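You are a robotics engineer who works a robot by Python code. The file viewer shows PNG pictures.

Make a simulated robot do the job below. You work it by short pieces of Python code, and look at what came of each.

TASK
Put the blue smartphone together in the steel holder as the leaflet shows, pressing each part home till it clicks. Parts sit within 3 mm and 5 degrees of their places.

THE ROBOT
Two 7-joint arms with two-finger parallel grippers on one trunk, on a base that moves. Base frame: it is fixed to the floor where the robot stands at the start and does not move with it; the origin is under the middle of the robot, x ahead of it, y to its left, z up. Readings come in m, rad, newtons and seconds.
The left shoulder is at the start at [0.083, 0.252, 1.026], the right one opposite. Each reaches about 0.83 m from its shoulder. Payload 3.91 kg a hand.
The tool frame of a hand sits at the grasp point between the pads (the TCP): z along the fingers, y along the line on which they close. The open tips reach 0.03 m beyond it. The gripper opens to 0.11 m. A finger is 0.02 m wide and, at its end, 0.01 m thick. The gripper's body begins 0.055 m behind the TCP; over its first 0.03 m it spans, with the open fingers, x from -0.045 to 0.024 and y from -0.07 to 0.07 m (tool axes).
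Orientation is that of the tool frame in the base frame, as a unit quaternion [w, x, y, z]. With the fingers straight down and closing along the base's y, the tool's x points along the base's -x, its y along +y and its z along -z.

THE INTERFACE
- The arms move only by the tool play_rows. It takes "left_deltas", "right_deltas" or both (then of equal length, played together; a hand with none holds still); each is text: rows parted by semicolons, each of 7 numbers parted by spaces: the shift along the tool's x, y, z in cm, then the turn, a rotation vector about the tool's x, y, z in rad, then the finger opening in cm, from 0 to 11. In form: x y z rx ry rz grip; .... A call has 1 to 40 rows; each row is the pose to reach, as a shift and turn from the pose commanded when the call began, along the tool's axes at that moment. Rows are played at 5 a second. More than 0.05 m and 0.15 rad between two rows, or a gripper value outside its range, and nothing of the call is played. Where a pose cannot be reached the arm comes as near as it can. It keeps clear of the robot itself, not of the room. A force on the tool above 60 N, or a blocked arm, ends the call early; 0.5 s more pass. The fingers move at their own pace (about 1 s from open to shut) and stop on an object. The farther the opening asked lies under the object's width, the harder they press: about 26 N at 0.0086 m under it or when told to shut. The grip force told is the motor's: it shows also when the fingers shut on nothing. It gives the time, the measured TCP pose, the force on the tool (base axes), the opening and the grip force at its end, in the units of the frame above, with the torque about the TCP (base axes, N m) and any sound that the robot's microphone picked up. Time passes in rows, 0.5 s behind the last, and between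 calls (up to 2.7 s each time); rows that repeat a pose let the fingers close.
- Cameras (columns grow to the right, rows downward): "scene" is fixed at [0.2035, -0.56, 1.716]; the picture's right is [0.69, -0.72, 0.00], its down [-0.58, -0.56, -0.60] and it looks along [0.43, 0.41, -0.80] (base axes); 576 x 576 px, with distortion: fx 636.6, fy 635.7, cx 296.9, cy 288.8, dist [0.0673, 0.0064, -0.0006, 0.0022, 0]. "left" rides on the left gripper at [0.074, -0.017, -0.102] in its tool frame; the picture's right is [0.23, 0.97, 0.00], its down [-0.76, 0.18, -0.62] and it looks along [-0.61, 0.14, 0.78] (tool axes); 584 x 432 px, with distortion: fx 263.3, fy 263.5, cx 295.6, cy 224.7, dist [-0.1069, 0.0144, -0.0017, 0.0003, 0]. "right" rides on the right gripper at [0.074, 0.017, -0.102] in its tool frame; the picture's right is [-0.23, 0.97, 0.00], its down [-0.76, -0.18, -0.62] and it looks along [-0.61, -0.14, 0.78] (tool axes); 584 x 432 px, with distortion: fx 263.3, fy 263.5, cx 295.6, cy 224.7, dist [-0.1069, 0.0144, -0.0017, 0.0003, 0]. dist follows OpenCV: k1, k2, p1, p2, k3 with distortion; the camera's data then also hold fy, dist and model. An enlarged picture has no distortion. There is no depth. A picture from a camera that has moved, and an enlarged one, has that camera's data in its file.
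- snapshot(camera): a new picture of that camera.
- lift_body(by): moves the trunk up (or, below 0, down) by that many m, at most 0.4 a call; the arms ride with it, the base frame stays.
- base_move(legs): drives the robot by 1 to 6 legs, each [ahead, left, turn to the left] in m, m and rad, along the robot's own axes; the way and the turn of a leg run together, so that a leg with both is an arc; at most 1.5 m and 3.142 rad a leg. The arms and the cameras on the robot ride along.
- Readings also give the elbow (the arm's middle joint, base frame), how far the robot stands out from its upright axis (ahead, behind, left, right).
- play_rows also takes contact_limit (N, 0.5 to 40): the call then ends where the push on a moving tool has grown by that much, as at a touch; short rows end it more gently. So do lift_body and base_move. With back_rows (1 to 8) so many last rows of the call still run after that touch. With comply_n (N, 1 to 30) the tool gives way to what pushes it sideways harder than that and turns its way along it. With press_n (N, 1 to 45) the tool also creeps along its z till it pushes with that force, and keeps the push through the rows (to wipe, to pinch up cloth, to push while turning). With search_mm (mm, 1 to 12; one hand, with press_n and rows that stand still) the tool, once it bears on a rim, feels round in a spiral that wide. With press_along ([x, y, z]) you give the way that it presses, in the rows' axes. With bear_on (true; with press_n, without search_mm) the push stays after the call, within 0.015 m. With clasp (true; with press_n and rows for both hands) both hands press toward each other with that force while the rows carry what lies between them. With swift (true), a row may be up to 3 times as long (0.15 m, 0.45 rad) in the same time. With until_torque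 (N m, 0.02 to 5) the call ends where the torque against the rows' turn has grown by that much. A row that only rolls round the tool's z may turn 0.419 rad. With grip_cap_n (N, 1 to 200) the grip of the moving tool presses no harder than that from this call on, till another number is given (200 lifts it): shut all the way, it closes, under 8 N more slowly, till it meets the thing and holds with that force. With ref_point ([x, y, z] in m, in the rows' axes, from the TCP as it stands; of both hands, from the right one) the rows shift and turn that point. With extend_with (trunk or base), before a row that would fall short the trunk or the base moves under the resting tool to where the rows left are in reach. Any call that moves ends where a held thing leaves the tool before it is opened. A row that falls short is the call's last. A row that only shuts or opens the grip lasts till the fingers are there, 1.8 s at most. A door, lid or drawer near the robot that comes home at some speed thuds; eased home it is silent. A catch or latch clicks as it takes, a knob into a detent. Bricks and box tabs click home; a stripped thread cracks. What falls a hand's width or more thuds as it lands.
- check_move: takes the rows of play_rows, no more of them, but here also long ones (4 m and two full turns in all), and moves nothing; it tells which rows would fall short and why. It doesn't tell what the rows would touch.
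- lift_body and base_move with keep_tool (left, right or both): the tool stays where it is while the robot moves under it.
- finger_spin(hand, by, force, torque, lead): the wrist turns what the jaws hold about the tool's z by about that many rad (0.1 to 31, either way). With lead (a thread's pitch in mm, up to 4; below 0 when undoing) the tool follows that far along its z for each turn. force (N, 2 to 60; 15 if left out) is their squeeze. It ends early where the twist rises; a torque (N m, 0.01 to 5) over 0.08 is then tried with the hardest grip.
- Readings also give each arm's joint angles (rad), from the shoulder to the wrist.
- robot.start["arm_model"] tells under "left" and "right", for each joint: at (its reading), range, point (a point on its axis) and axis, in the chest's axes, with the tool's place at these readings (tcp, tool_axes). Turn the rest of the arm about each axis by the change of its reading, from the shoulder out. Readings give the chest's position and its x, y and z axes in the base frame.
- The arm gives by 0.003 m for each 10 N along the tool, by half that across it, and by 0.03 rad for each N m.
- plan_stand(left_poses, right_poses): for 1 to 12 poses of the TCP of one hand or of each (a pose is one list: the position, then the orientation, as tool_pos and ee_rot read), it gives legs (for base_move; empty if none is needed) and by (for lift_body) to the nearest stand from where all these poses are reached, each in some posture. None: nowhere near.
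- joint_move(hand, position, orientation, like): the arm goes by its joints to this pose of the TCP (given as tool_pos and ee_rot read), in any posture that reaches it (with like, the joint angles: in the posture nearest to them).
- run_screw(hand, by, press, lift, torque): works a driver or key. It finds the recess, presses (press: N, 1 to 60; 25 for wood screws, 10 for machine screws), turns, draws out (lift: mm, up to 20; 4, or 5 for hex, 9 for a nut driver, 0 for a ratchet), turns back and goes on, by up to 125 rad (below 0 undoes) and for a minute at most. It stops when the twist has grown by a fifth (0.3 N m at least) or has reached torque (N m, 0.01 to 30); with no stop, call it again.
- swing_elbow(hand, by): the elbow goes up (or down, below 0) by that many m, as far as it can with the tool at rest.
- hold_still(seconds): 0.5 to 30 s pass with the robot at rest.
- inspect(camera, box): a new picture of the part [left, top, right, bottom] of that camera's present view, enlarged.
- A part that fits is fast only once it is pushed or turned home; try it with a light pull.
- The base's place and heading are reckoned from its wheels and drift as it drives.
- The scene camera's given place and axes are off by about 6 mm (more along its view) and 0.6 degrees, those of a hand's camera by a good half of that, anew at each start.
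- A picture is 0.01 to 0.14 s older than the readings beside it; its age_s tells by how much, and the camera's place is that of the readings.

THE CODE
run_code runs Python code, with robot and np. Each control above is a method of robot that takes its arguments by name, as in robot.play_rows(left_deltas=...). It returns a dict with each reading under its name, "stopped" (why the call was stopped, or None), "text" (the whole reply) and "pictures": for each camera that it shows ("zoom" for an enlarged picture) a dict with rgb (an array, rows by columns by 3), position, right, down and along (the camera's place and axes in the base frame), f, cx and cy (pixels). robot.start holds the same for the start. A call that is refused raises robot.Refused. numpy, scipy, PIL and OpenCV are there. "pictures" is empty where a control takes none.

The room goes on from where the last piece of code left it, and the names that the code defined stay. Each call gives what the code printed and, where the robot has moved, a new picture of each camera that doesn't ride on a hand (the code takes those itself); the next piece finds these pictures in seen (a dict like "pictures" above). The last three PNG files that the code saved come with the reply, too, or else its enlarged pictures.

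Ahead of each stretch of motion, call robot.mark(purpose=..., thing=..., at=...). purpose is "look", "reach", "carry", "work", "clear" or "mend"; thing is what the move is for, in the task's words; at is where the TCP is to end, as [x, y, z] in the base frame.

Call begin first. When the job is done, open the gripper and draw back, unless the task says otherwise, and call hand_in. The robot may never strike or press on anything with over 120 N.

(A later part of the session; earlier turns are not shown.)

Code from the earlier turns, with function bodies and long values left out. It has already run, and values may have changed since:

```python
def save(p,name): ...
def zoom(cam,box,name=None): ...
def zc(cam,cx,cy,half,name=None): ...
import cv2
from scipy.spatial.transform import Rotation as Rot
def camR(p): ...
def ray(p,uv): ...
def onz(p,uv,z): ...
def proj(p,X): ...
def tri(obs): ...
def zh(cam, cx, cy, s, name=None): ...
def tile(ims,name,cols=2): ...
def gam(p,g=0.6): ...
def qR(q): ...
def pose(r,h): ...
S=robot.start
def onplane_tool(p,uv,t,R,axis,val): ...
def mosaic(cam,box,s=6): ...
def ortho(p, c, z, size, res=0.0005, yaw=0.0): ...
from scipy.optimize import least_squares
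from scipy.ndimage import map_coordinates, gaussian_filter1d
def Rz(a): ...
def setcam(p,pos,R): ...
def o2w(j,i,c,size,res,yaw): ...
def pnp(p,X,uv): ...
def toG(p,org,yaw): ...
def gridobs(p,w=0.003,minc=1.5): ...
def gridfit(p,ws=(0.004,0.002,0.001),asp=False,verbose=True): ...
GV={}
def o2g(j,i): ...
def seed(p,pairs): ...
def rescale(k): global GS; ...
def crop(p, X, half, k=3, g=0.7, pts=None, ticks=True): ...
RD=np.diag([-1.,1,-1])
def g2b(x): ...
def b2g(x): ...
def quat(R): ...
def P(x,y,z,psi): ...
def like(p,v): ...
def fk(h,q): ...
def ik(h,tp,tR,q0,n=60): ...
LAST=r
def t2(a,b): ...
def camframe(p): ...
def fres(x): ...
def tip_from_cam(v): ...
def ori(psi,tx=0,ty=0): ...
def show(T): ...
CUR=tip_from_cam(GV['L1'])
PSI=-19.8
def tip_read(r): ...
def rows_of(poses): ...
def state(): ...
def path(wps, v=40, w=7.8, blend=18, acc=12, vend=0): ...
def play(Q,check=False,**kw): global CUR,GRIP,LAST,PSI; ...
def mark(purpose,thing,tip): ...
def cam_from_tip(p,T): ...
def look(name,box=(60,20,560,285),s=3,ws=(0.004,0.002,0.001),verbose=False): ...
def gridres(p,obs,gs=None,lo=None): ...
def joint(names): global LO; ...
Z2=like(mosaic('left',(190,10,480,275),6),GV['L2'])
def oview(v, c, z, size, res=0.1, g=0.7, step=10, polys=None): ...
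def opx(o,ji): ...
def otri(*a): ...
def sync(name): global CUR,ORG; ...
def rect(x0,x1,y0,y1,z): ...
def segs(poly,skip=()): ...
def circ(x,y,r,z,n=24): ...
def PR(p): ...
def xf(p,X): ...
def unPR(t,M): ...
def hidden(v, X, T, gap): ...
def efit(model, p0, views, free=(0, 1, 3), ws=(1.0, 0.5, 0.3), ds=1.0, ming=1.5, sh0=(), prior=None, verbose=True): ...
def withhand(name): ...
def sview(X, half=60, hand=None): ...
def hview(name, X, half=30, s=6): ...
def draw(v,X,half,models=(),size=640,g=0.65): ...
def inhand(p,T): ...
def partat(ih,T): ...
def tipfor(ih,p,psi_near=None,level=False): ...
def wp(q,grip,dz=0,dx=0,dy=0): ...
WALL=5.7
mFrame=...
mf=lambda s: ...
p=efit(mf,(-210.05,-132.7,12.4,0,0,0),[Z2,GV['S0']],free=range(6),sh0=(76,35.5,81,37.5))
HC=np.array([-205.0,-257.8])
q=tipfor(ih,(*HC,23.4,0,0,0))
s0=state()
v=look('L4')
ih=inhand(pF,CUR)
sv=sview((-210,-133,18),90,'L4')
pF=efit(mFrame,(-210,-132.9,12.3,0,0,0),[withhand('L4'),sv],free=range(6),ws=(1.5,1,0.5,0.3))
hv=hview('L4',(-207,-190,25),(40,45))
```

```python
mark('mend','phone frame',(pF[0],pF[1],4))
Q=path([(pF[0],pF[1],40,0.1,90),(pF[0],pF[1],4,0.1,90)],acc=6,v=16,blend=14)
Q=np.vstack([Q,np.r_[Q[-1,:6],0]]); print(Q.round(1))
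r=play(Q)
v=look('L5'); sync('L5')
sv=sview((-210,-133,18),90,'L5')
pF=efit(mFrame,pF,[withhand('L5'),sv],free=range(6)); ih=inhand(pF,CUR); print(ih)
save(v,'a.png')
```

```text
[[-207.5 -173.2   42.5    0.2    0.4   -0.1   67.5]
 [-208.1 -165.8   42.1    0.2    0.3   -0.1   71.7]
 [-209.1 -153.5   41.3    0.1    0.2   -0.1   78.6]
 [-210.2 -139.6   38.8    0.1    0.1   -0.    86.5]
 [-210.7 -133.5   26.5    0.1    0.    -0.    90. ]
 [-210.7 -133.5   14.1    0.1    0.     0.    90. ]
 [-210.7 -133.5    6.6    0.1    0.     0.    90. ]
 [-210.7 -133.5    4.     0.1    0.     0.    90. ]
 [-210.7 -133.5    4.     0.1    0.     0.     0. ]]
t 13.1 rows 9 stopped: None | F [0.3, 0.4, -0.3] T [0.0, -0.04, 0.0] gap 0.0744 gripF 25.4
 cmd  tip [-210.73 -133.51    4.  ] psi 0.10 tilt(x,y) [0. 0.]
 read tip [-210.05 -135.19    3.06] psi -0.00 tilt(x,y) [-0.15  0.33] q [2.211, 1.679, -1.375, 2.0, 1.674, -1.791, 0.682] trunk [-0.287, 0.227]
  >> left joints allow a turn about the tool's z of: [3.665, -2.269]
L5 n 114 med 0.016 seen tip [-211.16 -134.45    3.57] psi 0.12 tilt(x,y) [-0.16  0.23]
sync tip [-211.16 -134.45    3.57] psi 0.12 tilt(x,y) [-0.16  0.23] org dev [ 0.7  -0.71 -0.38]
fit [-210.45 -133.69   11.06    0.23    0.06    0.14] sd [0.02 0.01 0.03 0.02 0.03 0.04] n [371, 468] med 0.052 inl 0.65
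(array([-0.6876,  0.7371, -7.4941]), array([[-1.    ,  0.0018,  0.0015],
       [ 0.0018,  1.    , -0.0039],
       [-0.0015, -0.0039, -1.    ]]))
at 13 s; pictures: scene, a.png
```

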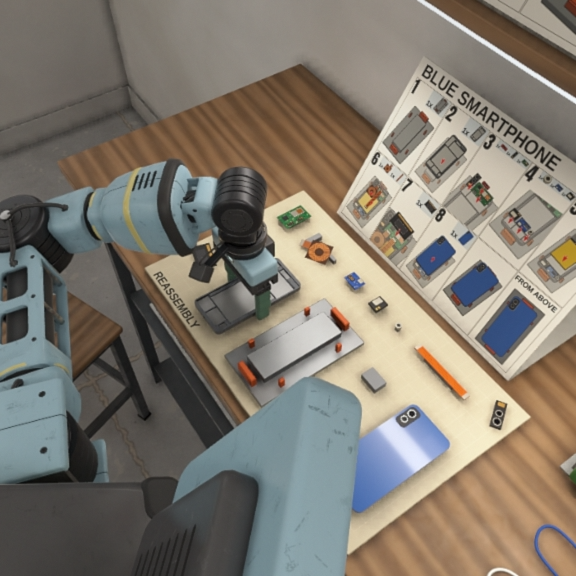

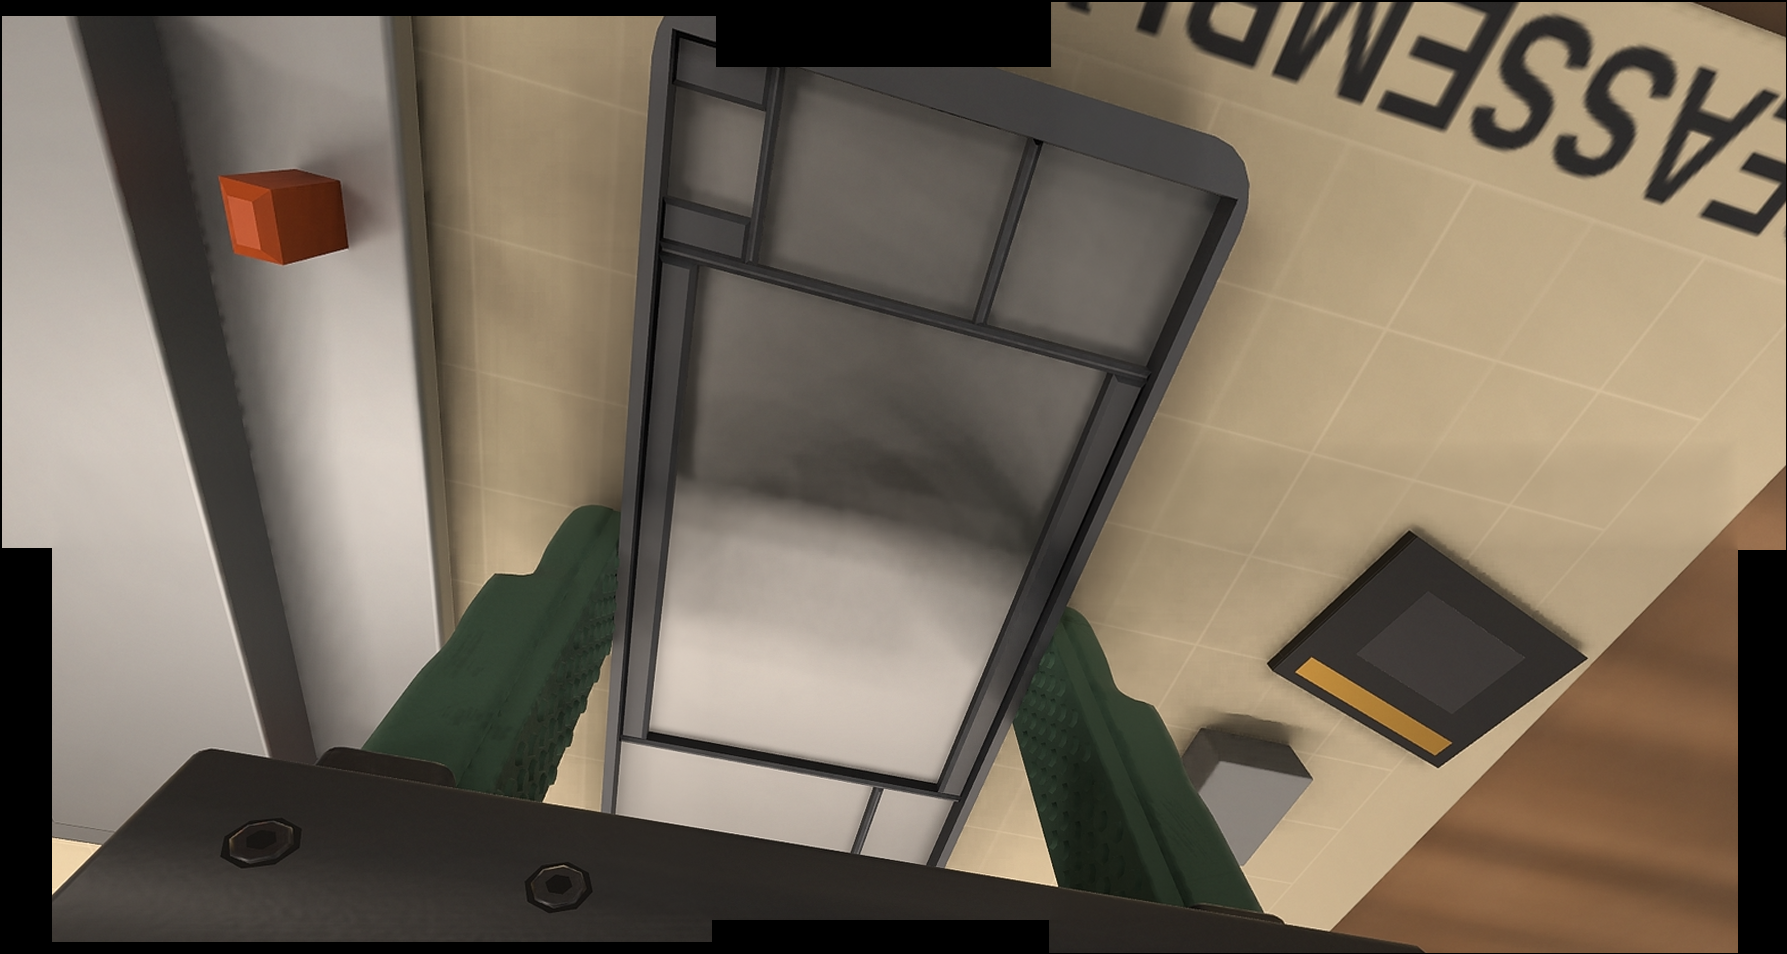

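```python
pF=efit(mFrame,(-210.7,-134.5,12.4,0,0,0),[withhand('L5'),sv],free=range(6)); ih=inhand(pF,CUR); print(ih)
s0=state(); mark('carry','phone frame',(*HC,15))
Q=np.array([np.r_[s0[:2],s0[2]+dz,s0[3:6],0] for dz in (1.5,4.5,9,15,21,25,27)])
r=play(Q)
v=look('L6'); sync('L6')
pF=efit(mFrame,partat(ih,CUR),[withhand('L6')],free=range(6)); print(inhand(pF,CUR))
save(v,'a.png')
```

```text
fit [-210.71 -134.54   12.36    0.15   -0.02    0.02] sd [0.01 0.01 0.02 0.01 0.02 0.03] n [452, 468] med 0.026 inl 0.96
(array([-0.418 , -0.1119, -8.7979]), array([[-1.    ,  0.0005,  0.0036],
       [ 0.0005,  1.    , -0.0025],
       [-0.0036, -0.0025, -1.    ]]))
t 14.9 rows 7 stopped: None | F [0.1, 0.5, -0.3] T [0.04, 0.0, 0.0] gap 0.0744 gripF 25.3
 cmd  tip [-211.16 -134.45   30.57] psi 0.12 tilt(x,y) [-0.16  0.23]
 read tip [-210.25 -134.89   30.29] psi -0.00 tilt(x,y) [-0.15  0.33] q [2.238, 1.653, -1.314, 1.977, 1.705, -1.871, 0.695] trunk [-0.287, 0.227]
  >> left joints allow a turn about the tool's z of: [3.665, -2.269]
L6 n 118 med 0.013 seen tip [-210.59 -134.96   30.38] psi 0.16 tilt(x,y) [-0.16  0.21]
sync tip [-210.59 -134.96   30.38] psi 0.16 tilt(x,y) [-0.16  0.21] org dev [ 0.28  0.   -0.07]
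fit [-210.14 -135.07   39.16    0.17    0.22   -0.01] sd [0.02 0.04 0.17 0.01 0.66 0.04] n [454] med 0.026 inl 0.96
(array([-0.4227, -0.1342, -8.7802]), array([[-1.    ,  0.0002,  0.0038],
       [ 0.0002,  1.    , -0.0066],
       [-0.0038, -0.0066, -1.    ]]))
at 15 s; pictures: scene, a.png
```

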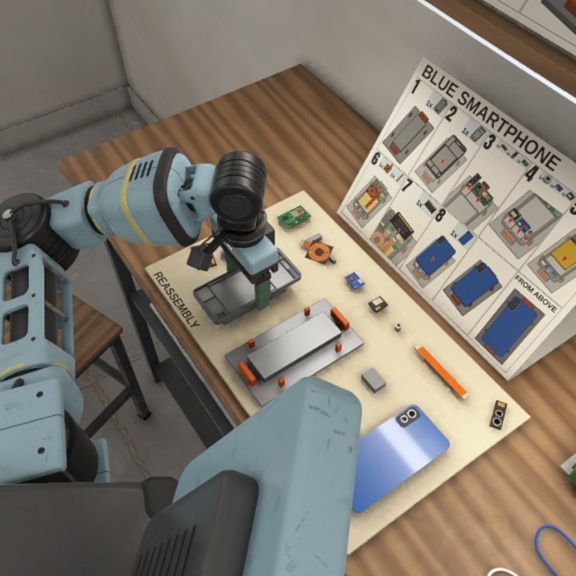

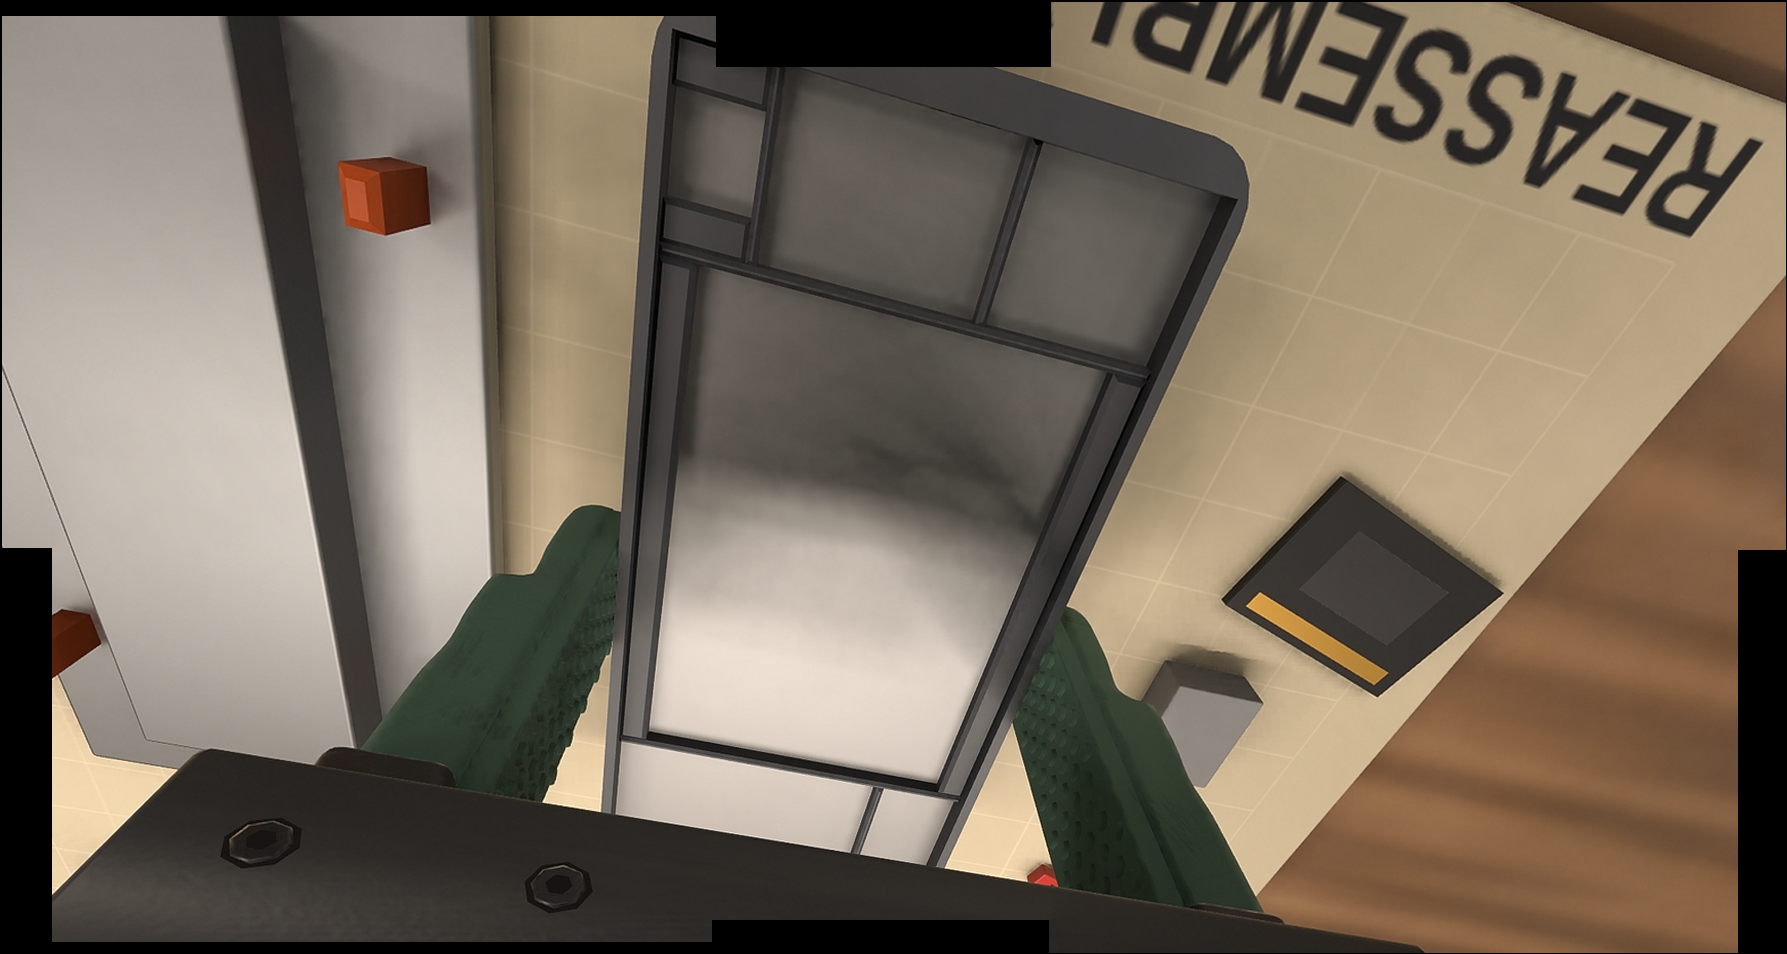

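```python
q=tipfor(ih,(*HC,23.4,0,0,0)); print(q)
mark('carry','phone frame',q)
Q=path([wp(q,0,dz=22),wp(q,0,dz=8)],acc=6,v=28,blend=10); print(Q.round(1))
r=play(Q)
v=look('L7',box=(0,0,584,285)); sync('L7')
sv=sview((*HC,29),100,'L7')
pF=efit(mFrame,partat(ih,CUR),[withhand('L7'),sv],free=range(6)); print(inhand(pF,CUR))
save(v,'a.png'); save(draw(sv,(*HC,29),95,[(mFrame,pF)],900),'b.png')
```

```text
[-205.4492 -257.71     14.6034   -0.0281   -0.144     0.2035]
[[-210.5 -137.8   30.5    0.2   -0.2    0.2    0. ]
 [-210.1 -145.9   30.9    0.1   -0.2    0.2    0. ]
 [-209.6 -159.3   31.6    0.1   -0.2    0.2    0. ]
 [-208.8 -177.9   32.6    0.1   -0.2    0.2    0. ]
 [-207.8 -201.7   33.8    0.1   -0.1    0.2    0. ]
 [-206.8 -225.5   35.     0.    -0.1    0.2    0. ]
 [-206.  -244.    35.9   -0.    -0.1    0.2    0. ]
 [-205.5 -256.6   33.4   -0.    -0.1    0.2    0. ]
 [-205.4 -257.7   25.5   -0.    -0.1    0.2    0. ]
 [-205.4 -257.7   22.6   -0.    -0.1    0.2    0. ]]
t 17.2 rows 10 stopped: None | F [-0.6, -0.1, -0.6] T [-0.01, -0.01, 0.0] gap 0.0744 gripF 26.0
 cmd  tip [-205.45 -257.71   22.6 ] psi -0.03 tilt(x,y) [-0.14  0.2 ]
 read tip [-205.4  -258.01   21.  ] psi -0.00 tilt(x,y) [-0.15  0.33] q [2.26, 1.388, -1.368, 2.075, 1.737, -1.817, 1.059] trunk [-0.287, 0.227]
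  >> left joints allow a turn about the tool's z of: [4.014, -1.92]
L7 n 331 med 0.016 seen tip [-205.32 -257.32   23.28] psi 0.15 tilt(x,y) [-0.14  0.24]
sync tip [-205.32 -257.32   23.28] psi 0.15 tilt(x,y) [-0.14  0.24] org dev [-0.19 -0.54 -1.89]
fit [-204.86 -257.42   32.04    0.17    0.09   -0.  ] sd [0.01 0.01 0.02 0.01 0.02 0.03] n [493, 451] med 0.030 inl 0.93
(array([-0.4199, -0.124 , -8.769 ]), array([[-1.    ,  0.0004,  0.0042],
       [ 0.0004,  1.    , -0.0041],
       [-0.0042, -0.0041, -1.    ]]))
at 17 s; pictures: scene, b.png
```

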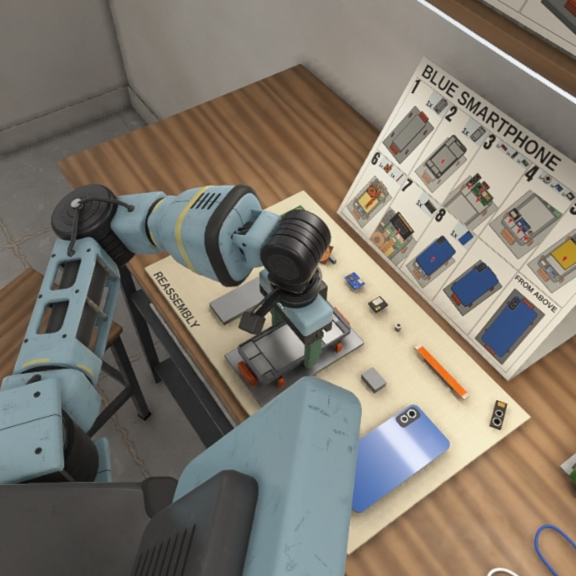

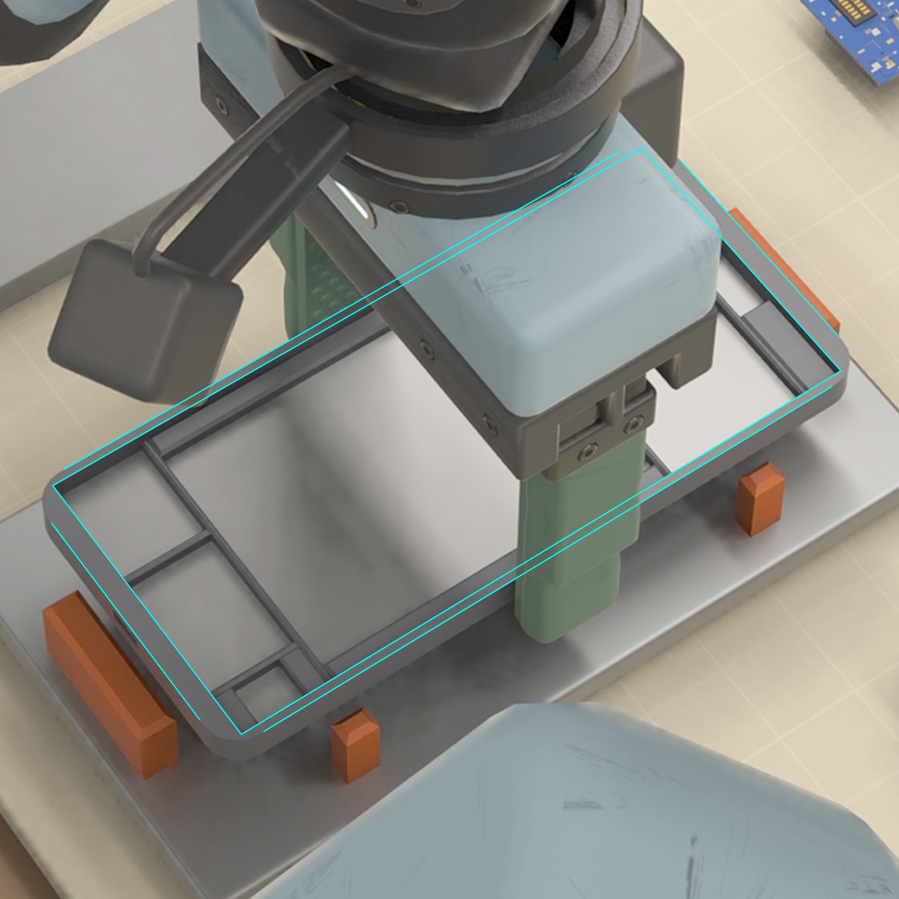

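```python
def down(q,dzs,grip):
    return np.array([np.r_[q[:2],q[2]+dz,q[3:6],grip] for dz in dzs])
ih=inhand(pF,CUR); q=tipfor(ih,(*HC,23.4,0,0,0)); print(q)
mark('work','phone frame',q)
r=play(down(q,(7,5,3,1,-1,-2.5,-4),0))
v=look('L8')
sv=sview((*HC,29),100,'L8')
pF=efit(mFrame,partat(ih,tip_from_cam(v)),[withhand('L8'),sv],free=range(6)); print(inhand(pF,tip_from_cam(v)))
save(draw(sv,(*HC,29),95,[],900),'b.png')
```

```text
[-205.4567 -257.712    14.6324   -0.0219   -0.2364    0.2407]
t 18.8 rows 7 stopped: None | F [1.8, 1.4, 12.2] T [0.08, 0.19, 0.03] gap 0.0744 gripF 26.2
 cmd  tip [-205.46 -257.71   10.63] psi -0.02 tilt(x,y) [-0.24  0.24]
 read tip [-206.39 -257.93   16.88] psi -0.35 tilt(x,y) [-0.35  0.08] q [2.243, 1.393, -1.372, 2.084, 1.723, -1.798, 1.051] trunk [-0.287, 0.227]
  >> left joints allow a turn about the tool's z of: [4.014, -1.92]
  >> heard: snap
L8 n 220 med 0.018 seen tip [-205.47 -257.6    15.61] psi -0.27 tilt(x,y) [-0.17  0.09]
fit [-205.   -257.71   24.36   -0.24    0.16   -0.07] sd [0.02 0.01 0.02 0.01 0.03 0.03] n [451, 450] med 0.040 inl 0.92
(array([-0.4575, -0.1287, -8.7442]), array([[-1.    ,  0.0004,  0.0027],
       [ 0.0004,  1.    , -0.0057],
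       [-0.0027, -0.0057, -1.    ]]))
at 19 s; pictures: scene, b.png
```

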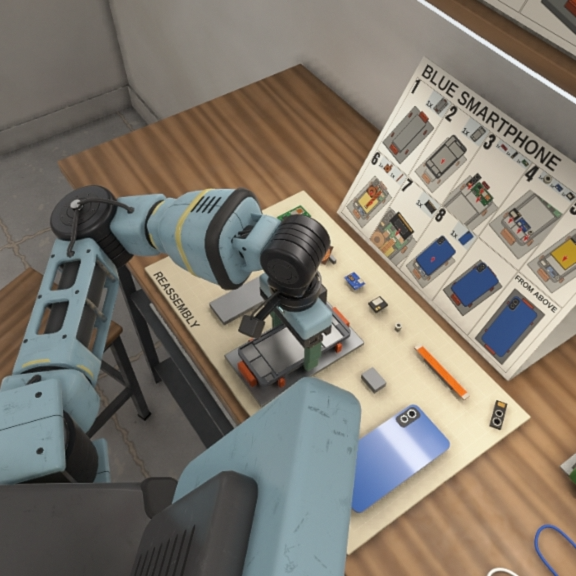

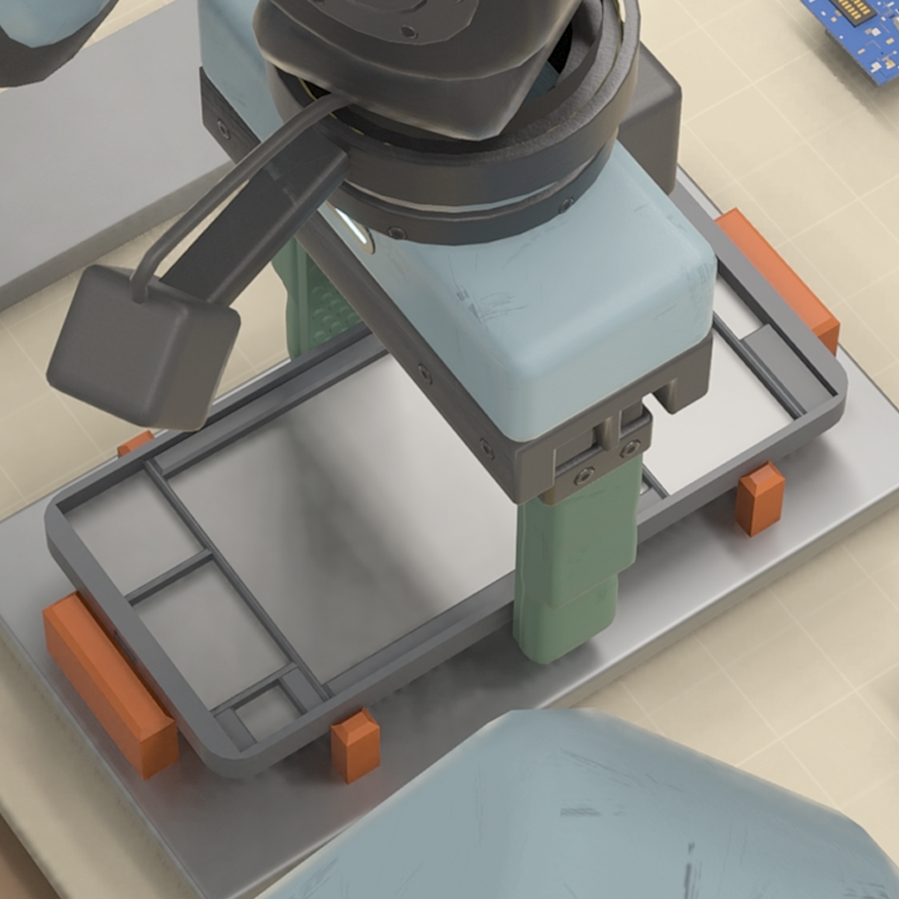

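```python
r=play(down(q,(0,2.4,2.4),0))
v=look('L9')
pE0=(-116.5,-41.5,0,-21,0,0)
oa=oview(GV['L2'],pE0,3,(36,28),0.05,step=5); ob=oview(GV['S0'],pE0,3,(36,28),0.05,step=5)
oc=oview(GV['L1'],(-27,-510),4.6,(45,55),0.0625,step=5); od=oview(GV['S0'],(-27,-510),4.6,(45,55),0.0625,step=5)
tile([oa,ob],'a.png'); tile([oc,od],'b.png')
```

```text
t 19.6 rows 3 stopped: None | F [-0.9, -0.2, -5.1] T [-0.04, -0.11, -0.01] gap 0.0744 gripF 25.6
 cmd  tip [-205.46 -257.71   17.03] psi -0.02 tilt(x,y) [-0.24  0.24]
 read tip [-206.45 -257.94   16.88] psi -0.35 tilt(x,y) [-0.37  0.19] q [2.243, 1.393, -1.368, 2.086, 1.724, -1.799, 1.054] trunk [-0.287, 0.227]
  >> left joints allow a turn about the tool's z of: [4.014, -1.92]
L9 n 221 med 0.017 seen tip [-205.47 -257.6    15.62] psi -0.27 tilt(x,y) [-0.18  0.09]
at 20 s; pictures: scene, a.png, b.png
```

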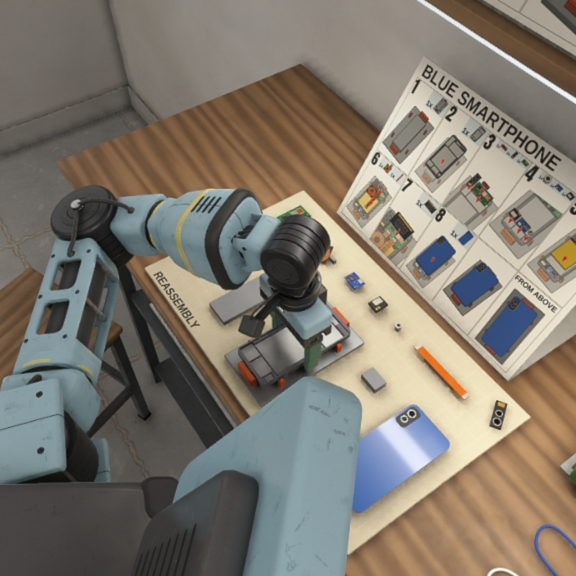

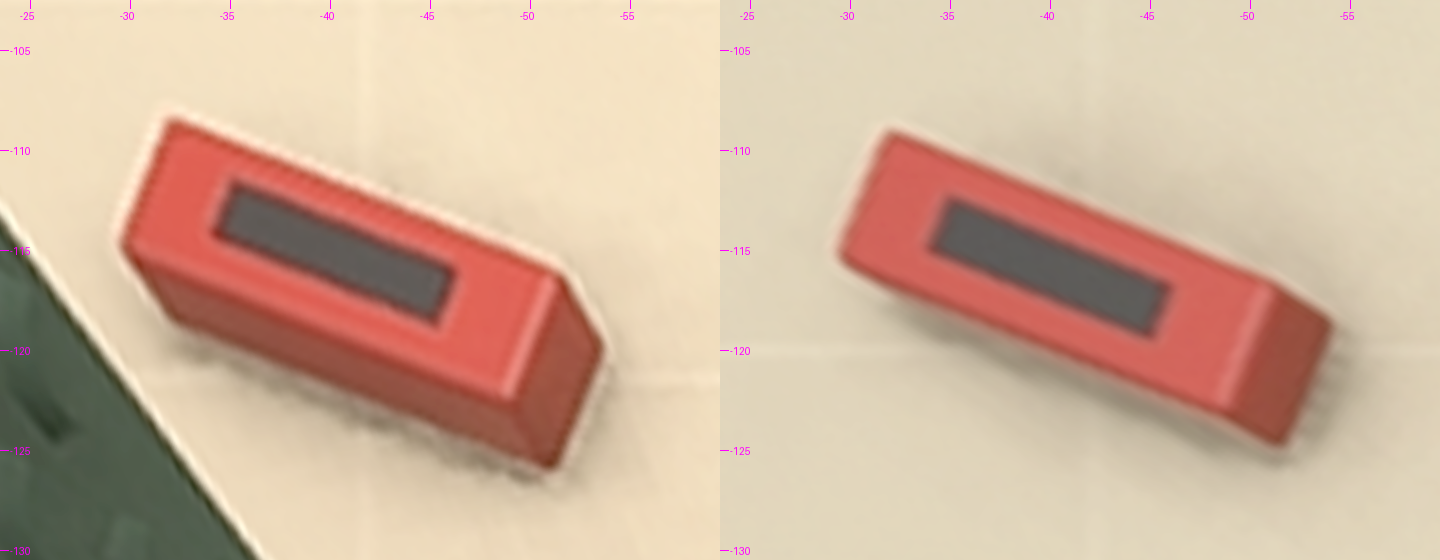

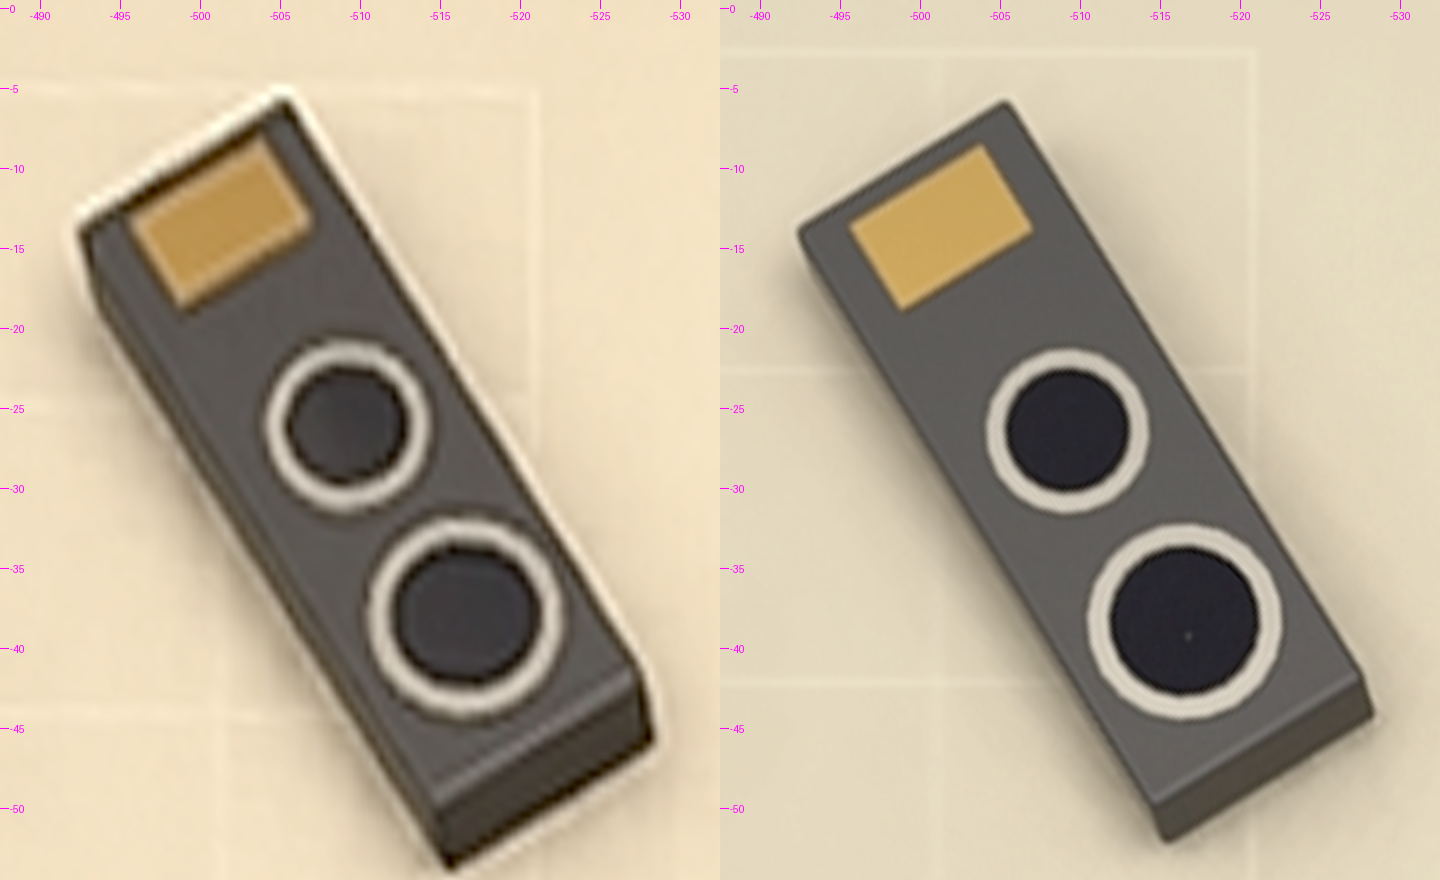

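```python
def inpart(v,p):
    R=PR(p); q=setcam(v,R.T@(v['position']-np.array(p[:3])/1000),R.T@camR(v)); q.pop('hand',None); return q
p2=efit(mFrame,(-210.03,-132.6,12.3,0,0,0),[Z2,GV['S0']],free=range(6))
FZ=inpart(Z2,p2); FS=inpart(GV['S0'],p2); F4=inpart(GV['L4'],(-210.73,-133.51,12.44,0.1,0,0)); FL1=inpart(GV['L1'],p2)
a=[oview(v,(70,10),3.3,(28,20),0.04,step=2,g=0.5) for v in (FZ,FS,F4)]+[oview(FZ,(70,-10),3.3,(28,20),0.04,step=2,g=0.5)]
tile(a,'a.png')
b=[oview(v,(-63,-27),3.3,(28,28),0.04,step=2,g=0.5) for v in (FZ,FS)]+[oview(v,(-58,9),3.3,(28,16),0.04,step=2,g=0.5) for v in (FZ,)]+[oview(FZ,(32,24),3.3,(28,16),0.04,step=2,g=0.5)]
tile(b,'b.png')
print(FZ['position'],FS['position'],F4['position'])
```

```text
fit [-210.04 -132.63   12.26    0.03    0.02    0.06] sd [0.01 0.01 0.01 0.01 0.02 0.01] n [707, 841] med 0.031 inl 0.95
[-0.0744 -0.0198  0.171 ] [-0.2932 -0.543   0.827 ] [-0.0695 -0.0584  0.1641]
at 20 s; pictures: a.png, b.png
```

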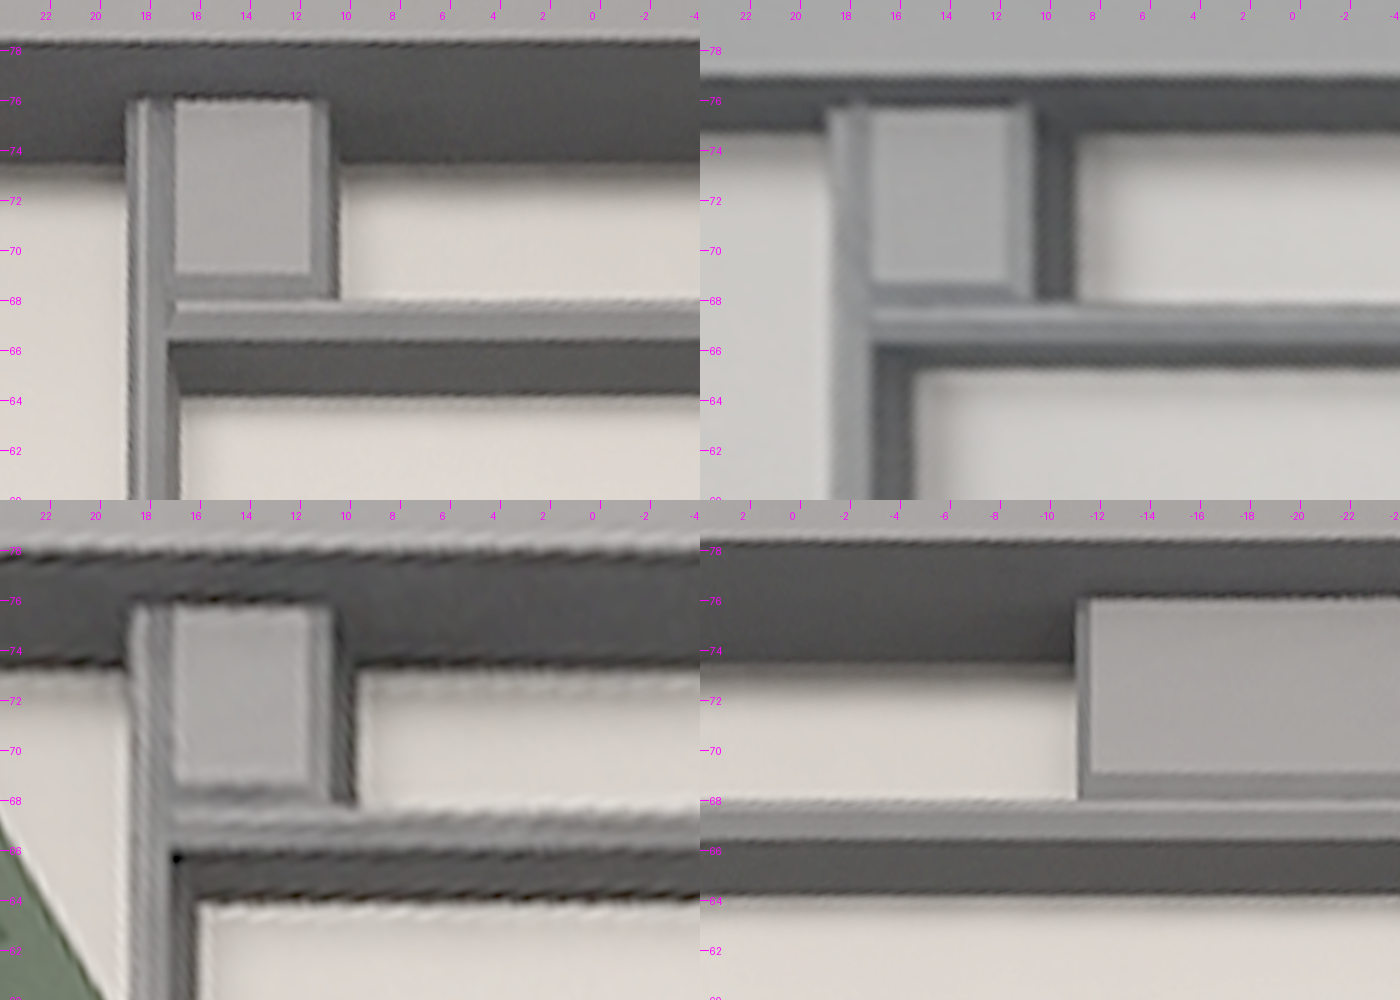

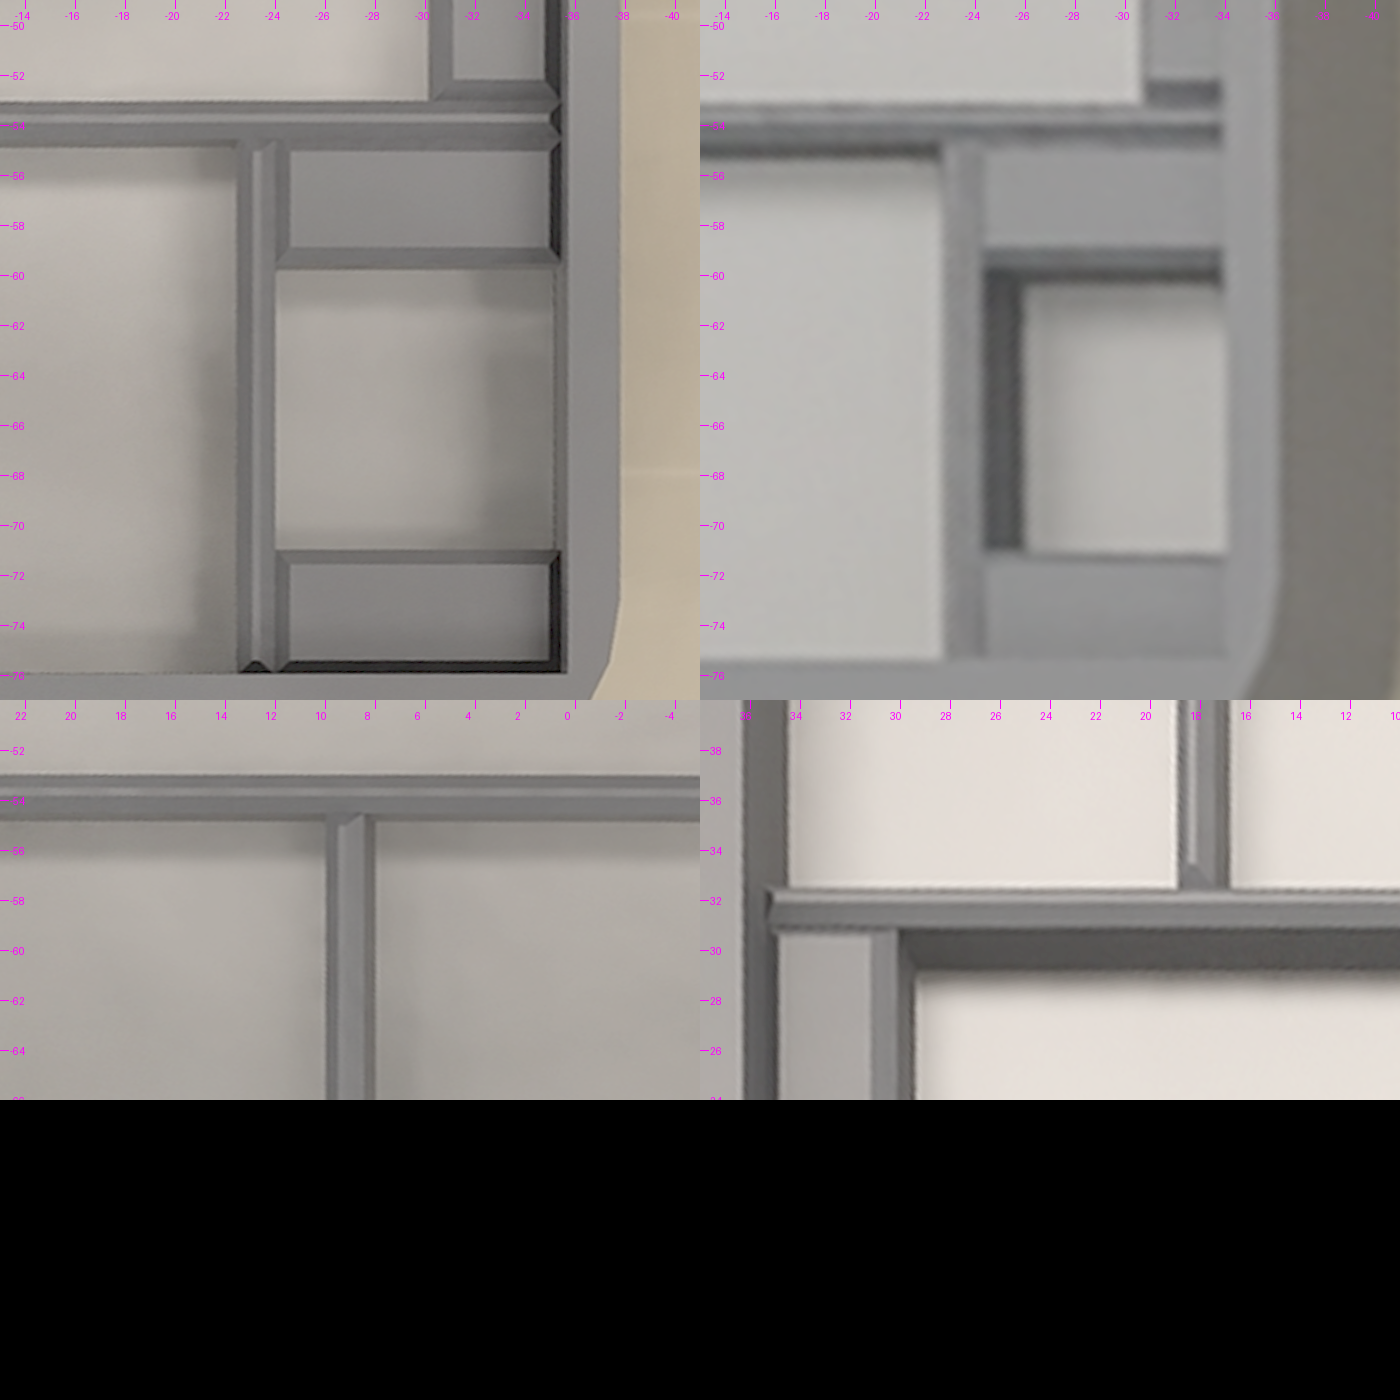

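```python
WALL=5.4
mFrame=segs(rect(-75.95,75.95,-35.52,35.52,WALL))+[((-72,s*37.56,WALL),(72,s*37.56,WALL)) for s in(1,-1)]+[((s*81,-28,WALL),(s*81,28,WALL)) for s in(1,-1)]
PH=np.array([-205.0,-257.75,24.65,0,0,0])
def seat(x,y,z=0,psi=0): return np.r_[xf(PH,(x,y,z)),PH[3]+psi,0,0]
me=lambda s:segs(rect(-s[0],s[0],-s[1],s[1],s[4]))+segs(rect(-s[2],s[2],-s[3],s[3],s[4]+0.2))
p=efit(me,(-116.1,-40.7,0,-21.5,0,0),[GV['L2'],GV['S0']],sh0=(3.5,10.4,1.5,6,3.8))
mEar=me(p[6:]); pE=p[:6]
ihE=(np.array([-7.3,0,1.0]),RD.copy())
qp=tipfor(ihE,pE); print(qp)
s0=state(); mark('clear','phone frame',s0[:3]+[0,0,30])
r=play([np.r_[s0[:2],15.9,s0[3:6],88]])
mark('reach','earpiece (red part)',qp)
Q=path([(s0[0],s0[1],52,0,88),wp(qp,32,dz=44),wp(qp,32,dz=11)],blend=16,acc=9); print(Q.round(1))
r=play(Q)
v=look('E1'); sync('E1'); save(v,'a.png')
hv=hview('E1',pE[:3],20); sv=sview(pE[:3],30,'E1')
p=efit(me,pE,[hv,GV['S0']],sh0=p[6:]); mEar=me(p[6:]); pE=p[:6]
tile([draw(hv,pE[:3],22,[(mEar,pE)]),draw(sv,pE[:3],40)],'b.png')
sv=sview((*HC,29),100); p=efit(mFrame,PH,[sv],free=(0,1,3))
```

```text
fit [-116.51  -40.84    0.    -21.66    0.      0.      3.72   10.54    1.62    5.99    3.84] sd [3.45 5.69 0.19 0.04 0.1  0.04 0.12 7.48] n [0, 84] med 0.015 inl 0.80
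[-123.2921  -38.1448    1.      -21.6564    0.        0.    ]
t 20.4 rows 1 stopped: None | F [-0.3, -0.1, -0.7] T [-0.02, -0.01, 0.02] gap 0.0886 gripF 0.0
 cmd  tip [-205.46 -257.71   15.9 ] psi -0.02 tilt(x,y) [-0.24  0.24]
 read tip [-206.2  -257.89   17.28] psi -0.35 tilt(x,y) [-0.35  0.08] q [2.241, 1.393, -1.368, 2.084, 1.724, -1.799, 1.052] trunk [-0.287, 0.227]
  >> left joints allow a turn about the tool's z of: [4.014, -1.92]
[[-205.5 -257.7   20.6   -0.    -0.2    0.2   88. ]
 [-205.5 -257.7   33.7   -0.    -0.1    0.1   88. ]
 [-202.1 -248.8   50.8   -0.9   -0.     0.    85.7]
 [-191.6 -220.7   50.8   -3.6    0.     0.    78.6]
 [-178.5 -185.6   49.7   -7.1    0.     0.    69.6]
 [-164.9 -149.3   48.5  -10.7    0.     0.    60.3]
 [-151.3 -113.    47.4  -14.3    0.     0.    51.1]
 [-138.1  -77.8   46.3  -17.7    0.     0.    42.1]
 [-127.6  -49.7   45.1  -20.5    0.     0.    34.9]
 [-123.3  -38.2   29.9  -21.7    0.     0.    32. ]
 [-123.3  -38.1   16.7  -21.7    0.     0.    32. ]
 [-123.3  -38.1   12.   -21.7    0.     0.    32. ]]
t 23.3 rows 12 stopped: None | F [0.2, -0.2, 0.6] T [-0.05, -0.02, 0.0] gap 0.0322 gripF 0.1
 cmd  tip [-123.29  -38.14   12.  ] psi -21.66 tilt(x,y) [0. 0.]
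 read tip [-123.78  -39.2    11.78] psi -21.79 tilt(x,y) [ 0.22 -0.13] q [2.126, 1.538, -1.272, 1.471, 1.541, -1.822, -0.103] trunk [-0.287, 0.227]
  >> left joints allow a turn about the tool's z of: [2.793, -2.967]
E1 n 178 med 0.013 seen tip [-123.5   -39.02   11.98] psi -21.72 tilt(x,y) [ 0.19 -0.21]
sync tip [-123.5   -39.02   11.98] psi -21.72 tilt(x,y) [ 0.19 -0.21] org dev [-0.45  0.09 -0.13]
fit [-116.62  -41.23    0.    -21.64    0.      0.      3.56   10.63    1.53    6.06    4.4 ] sd [0.03 0.03 0.14 0.02 0.03 0.02 0.05 0.05] n [84, 84] med 0.018 inl 0.82
fit [-205.04 -257.75   24.65   -0.21    0.      0.  ] sd [0.01 0.01 0.01] n [841] med 0.022 inl 1.00
at 23 s; pictures: scene, a.png, b.png
```

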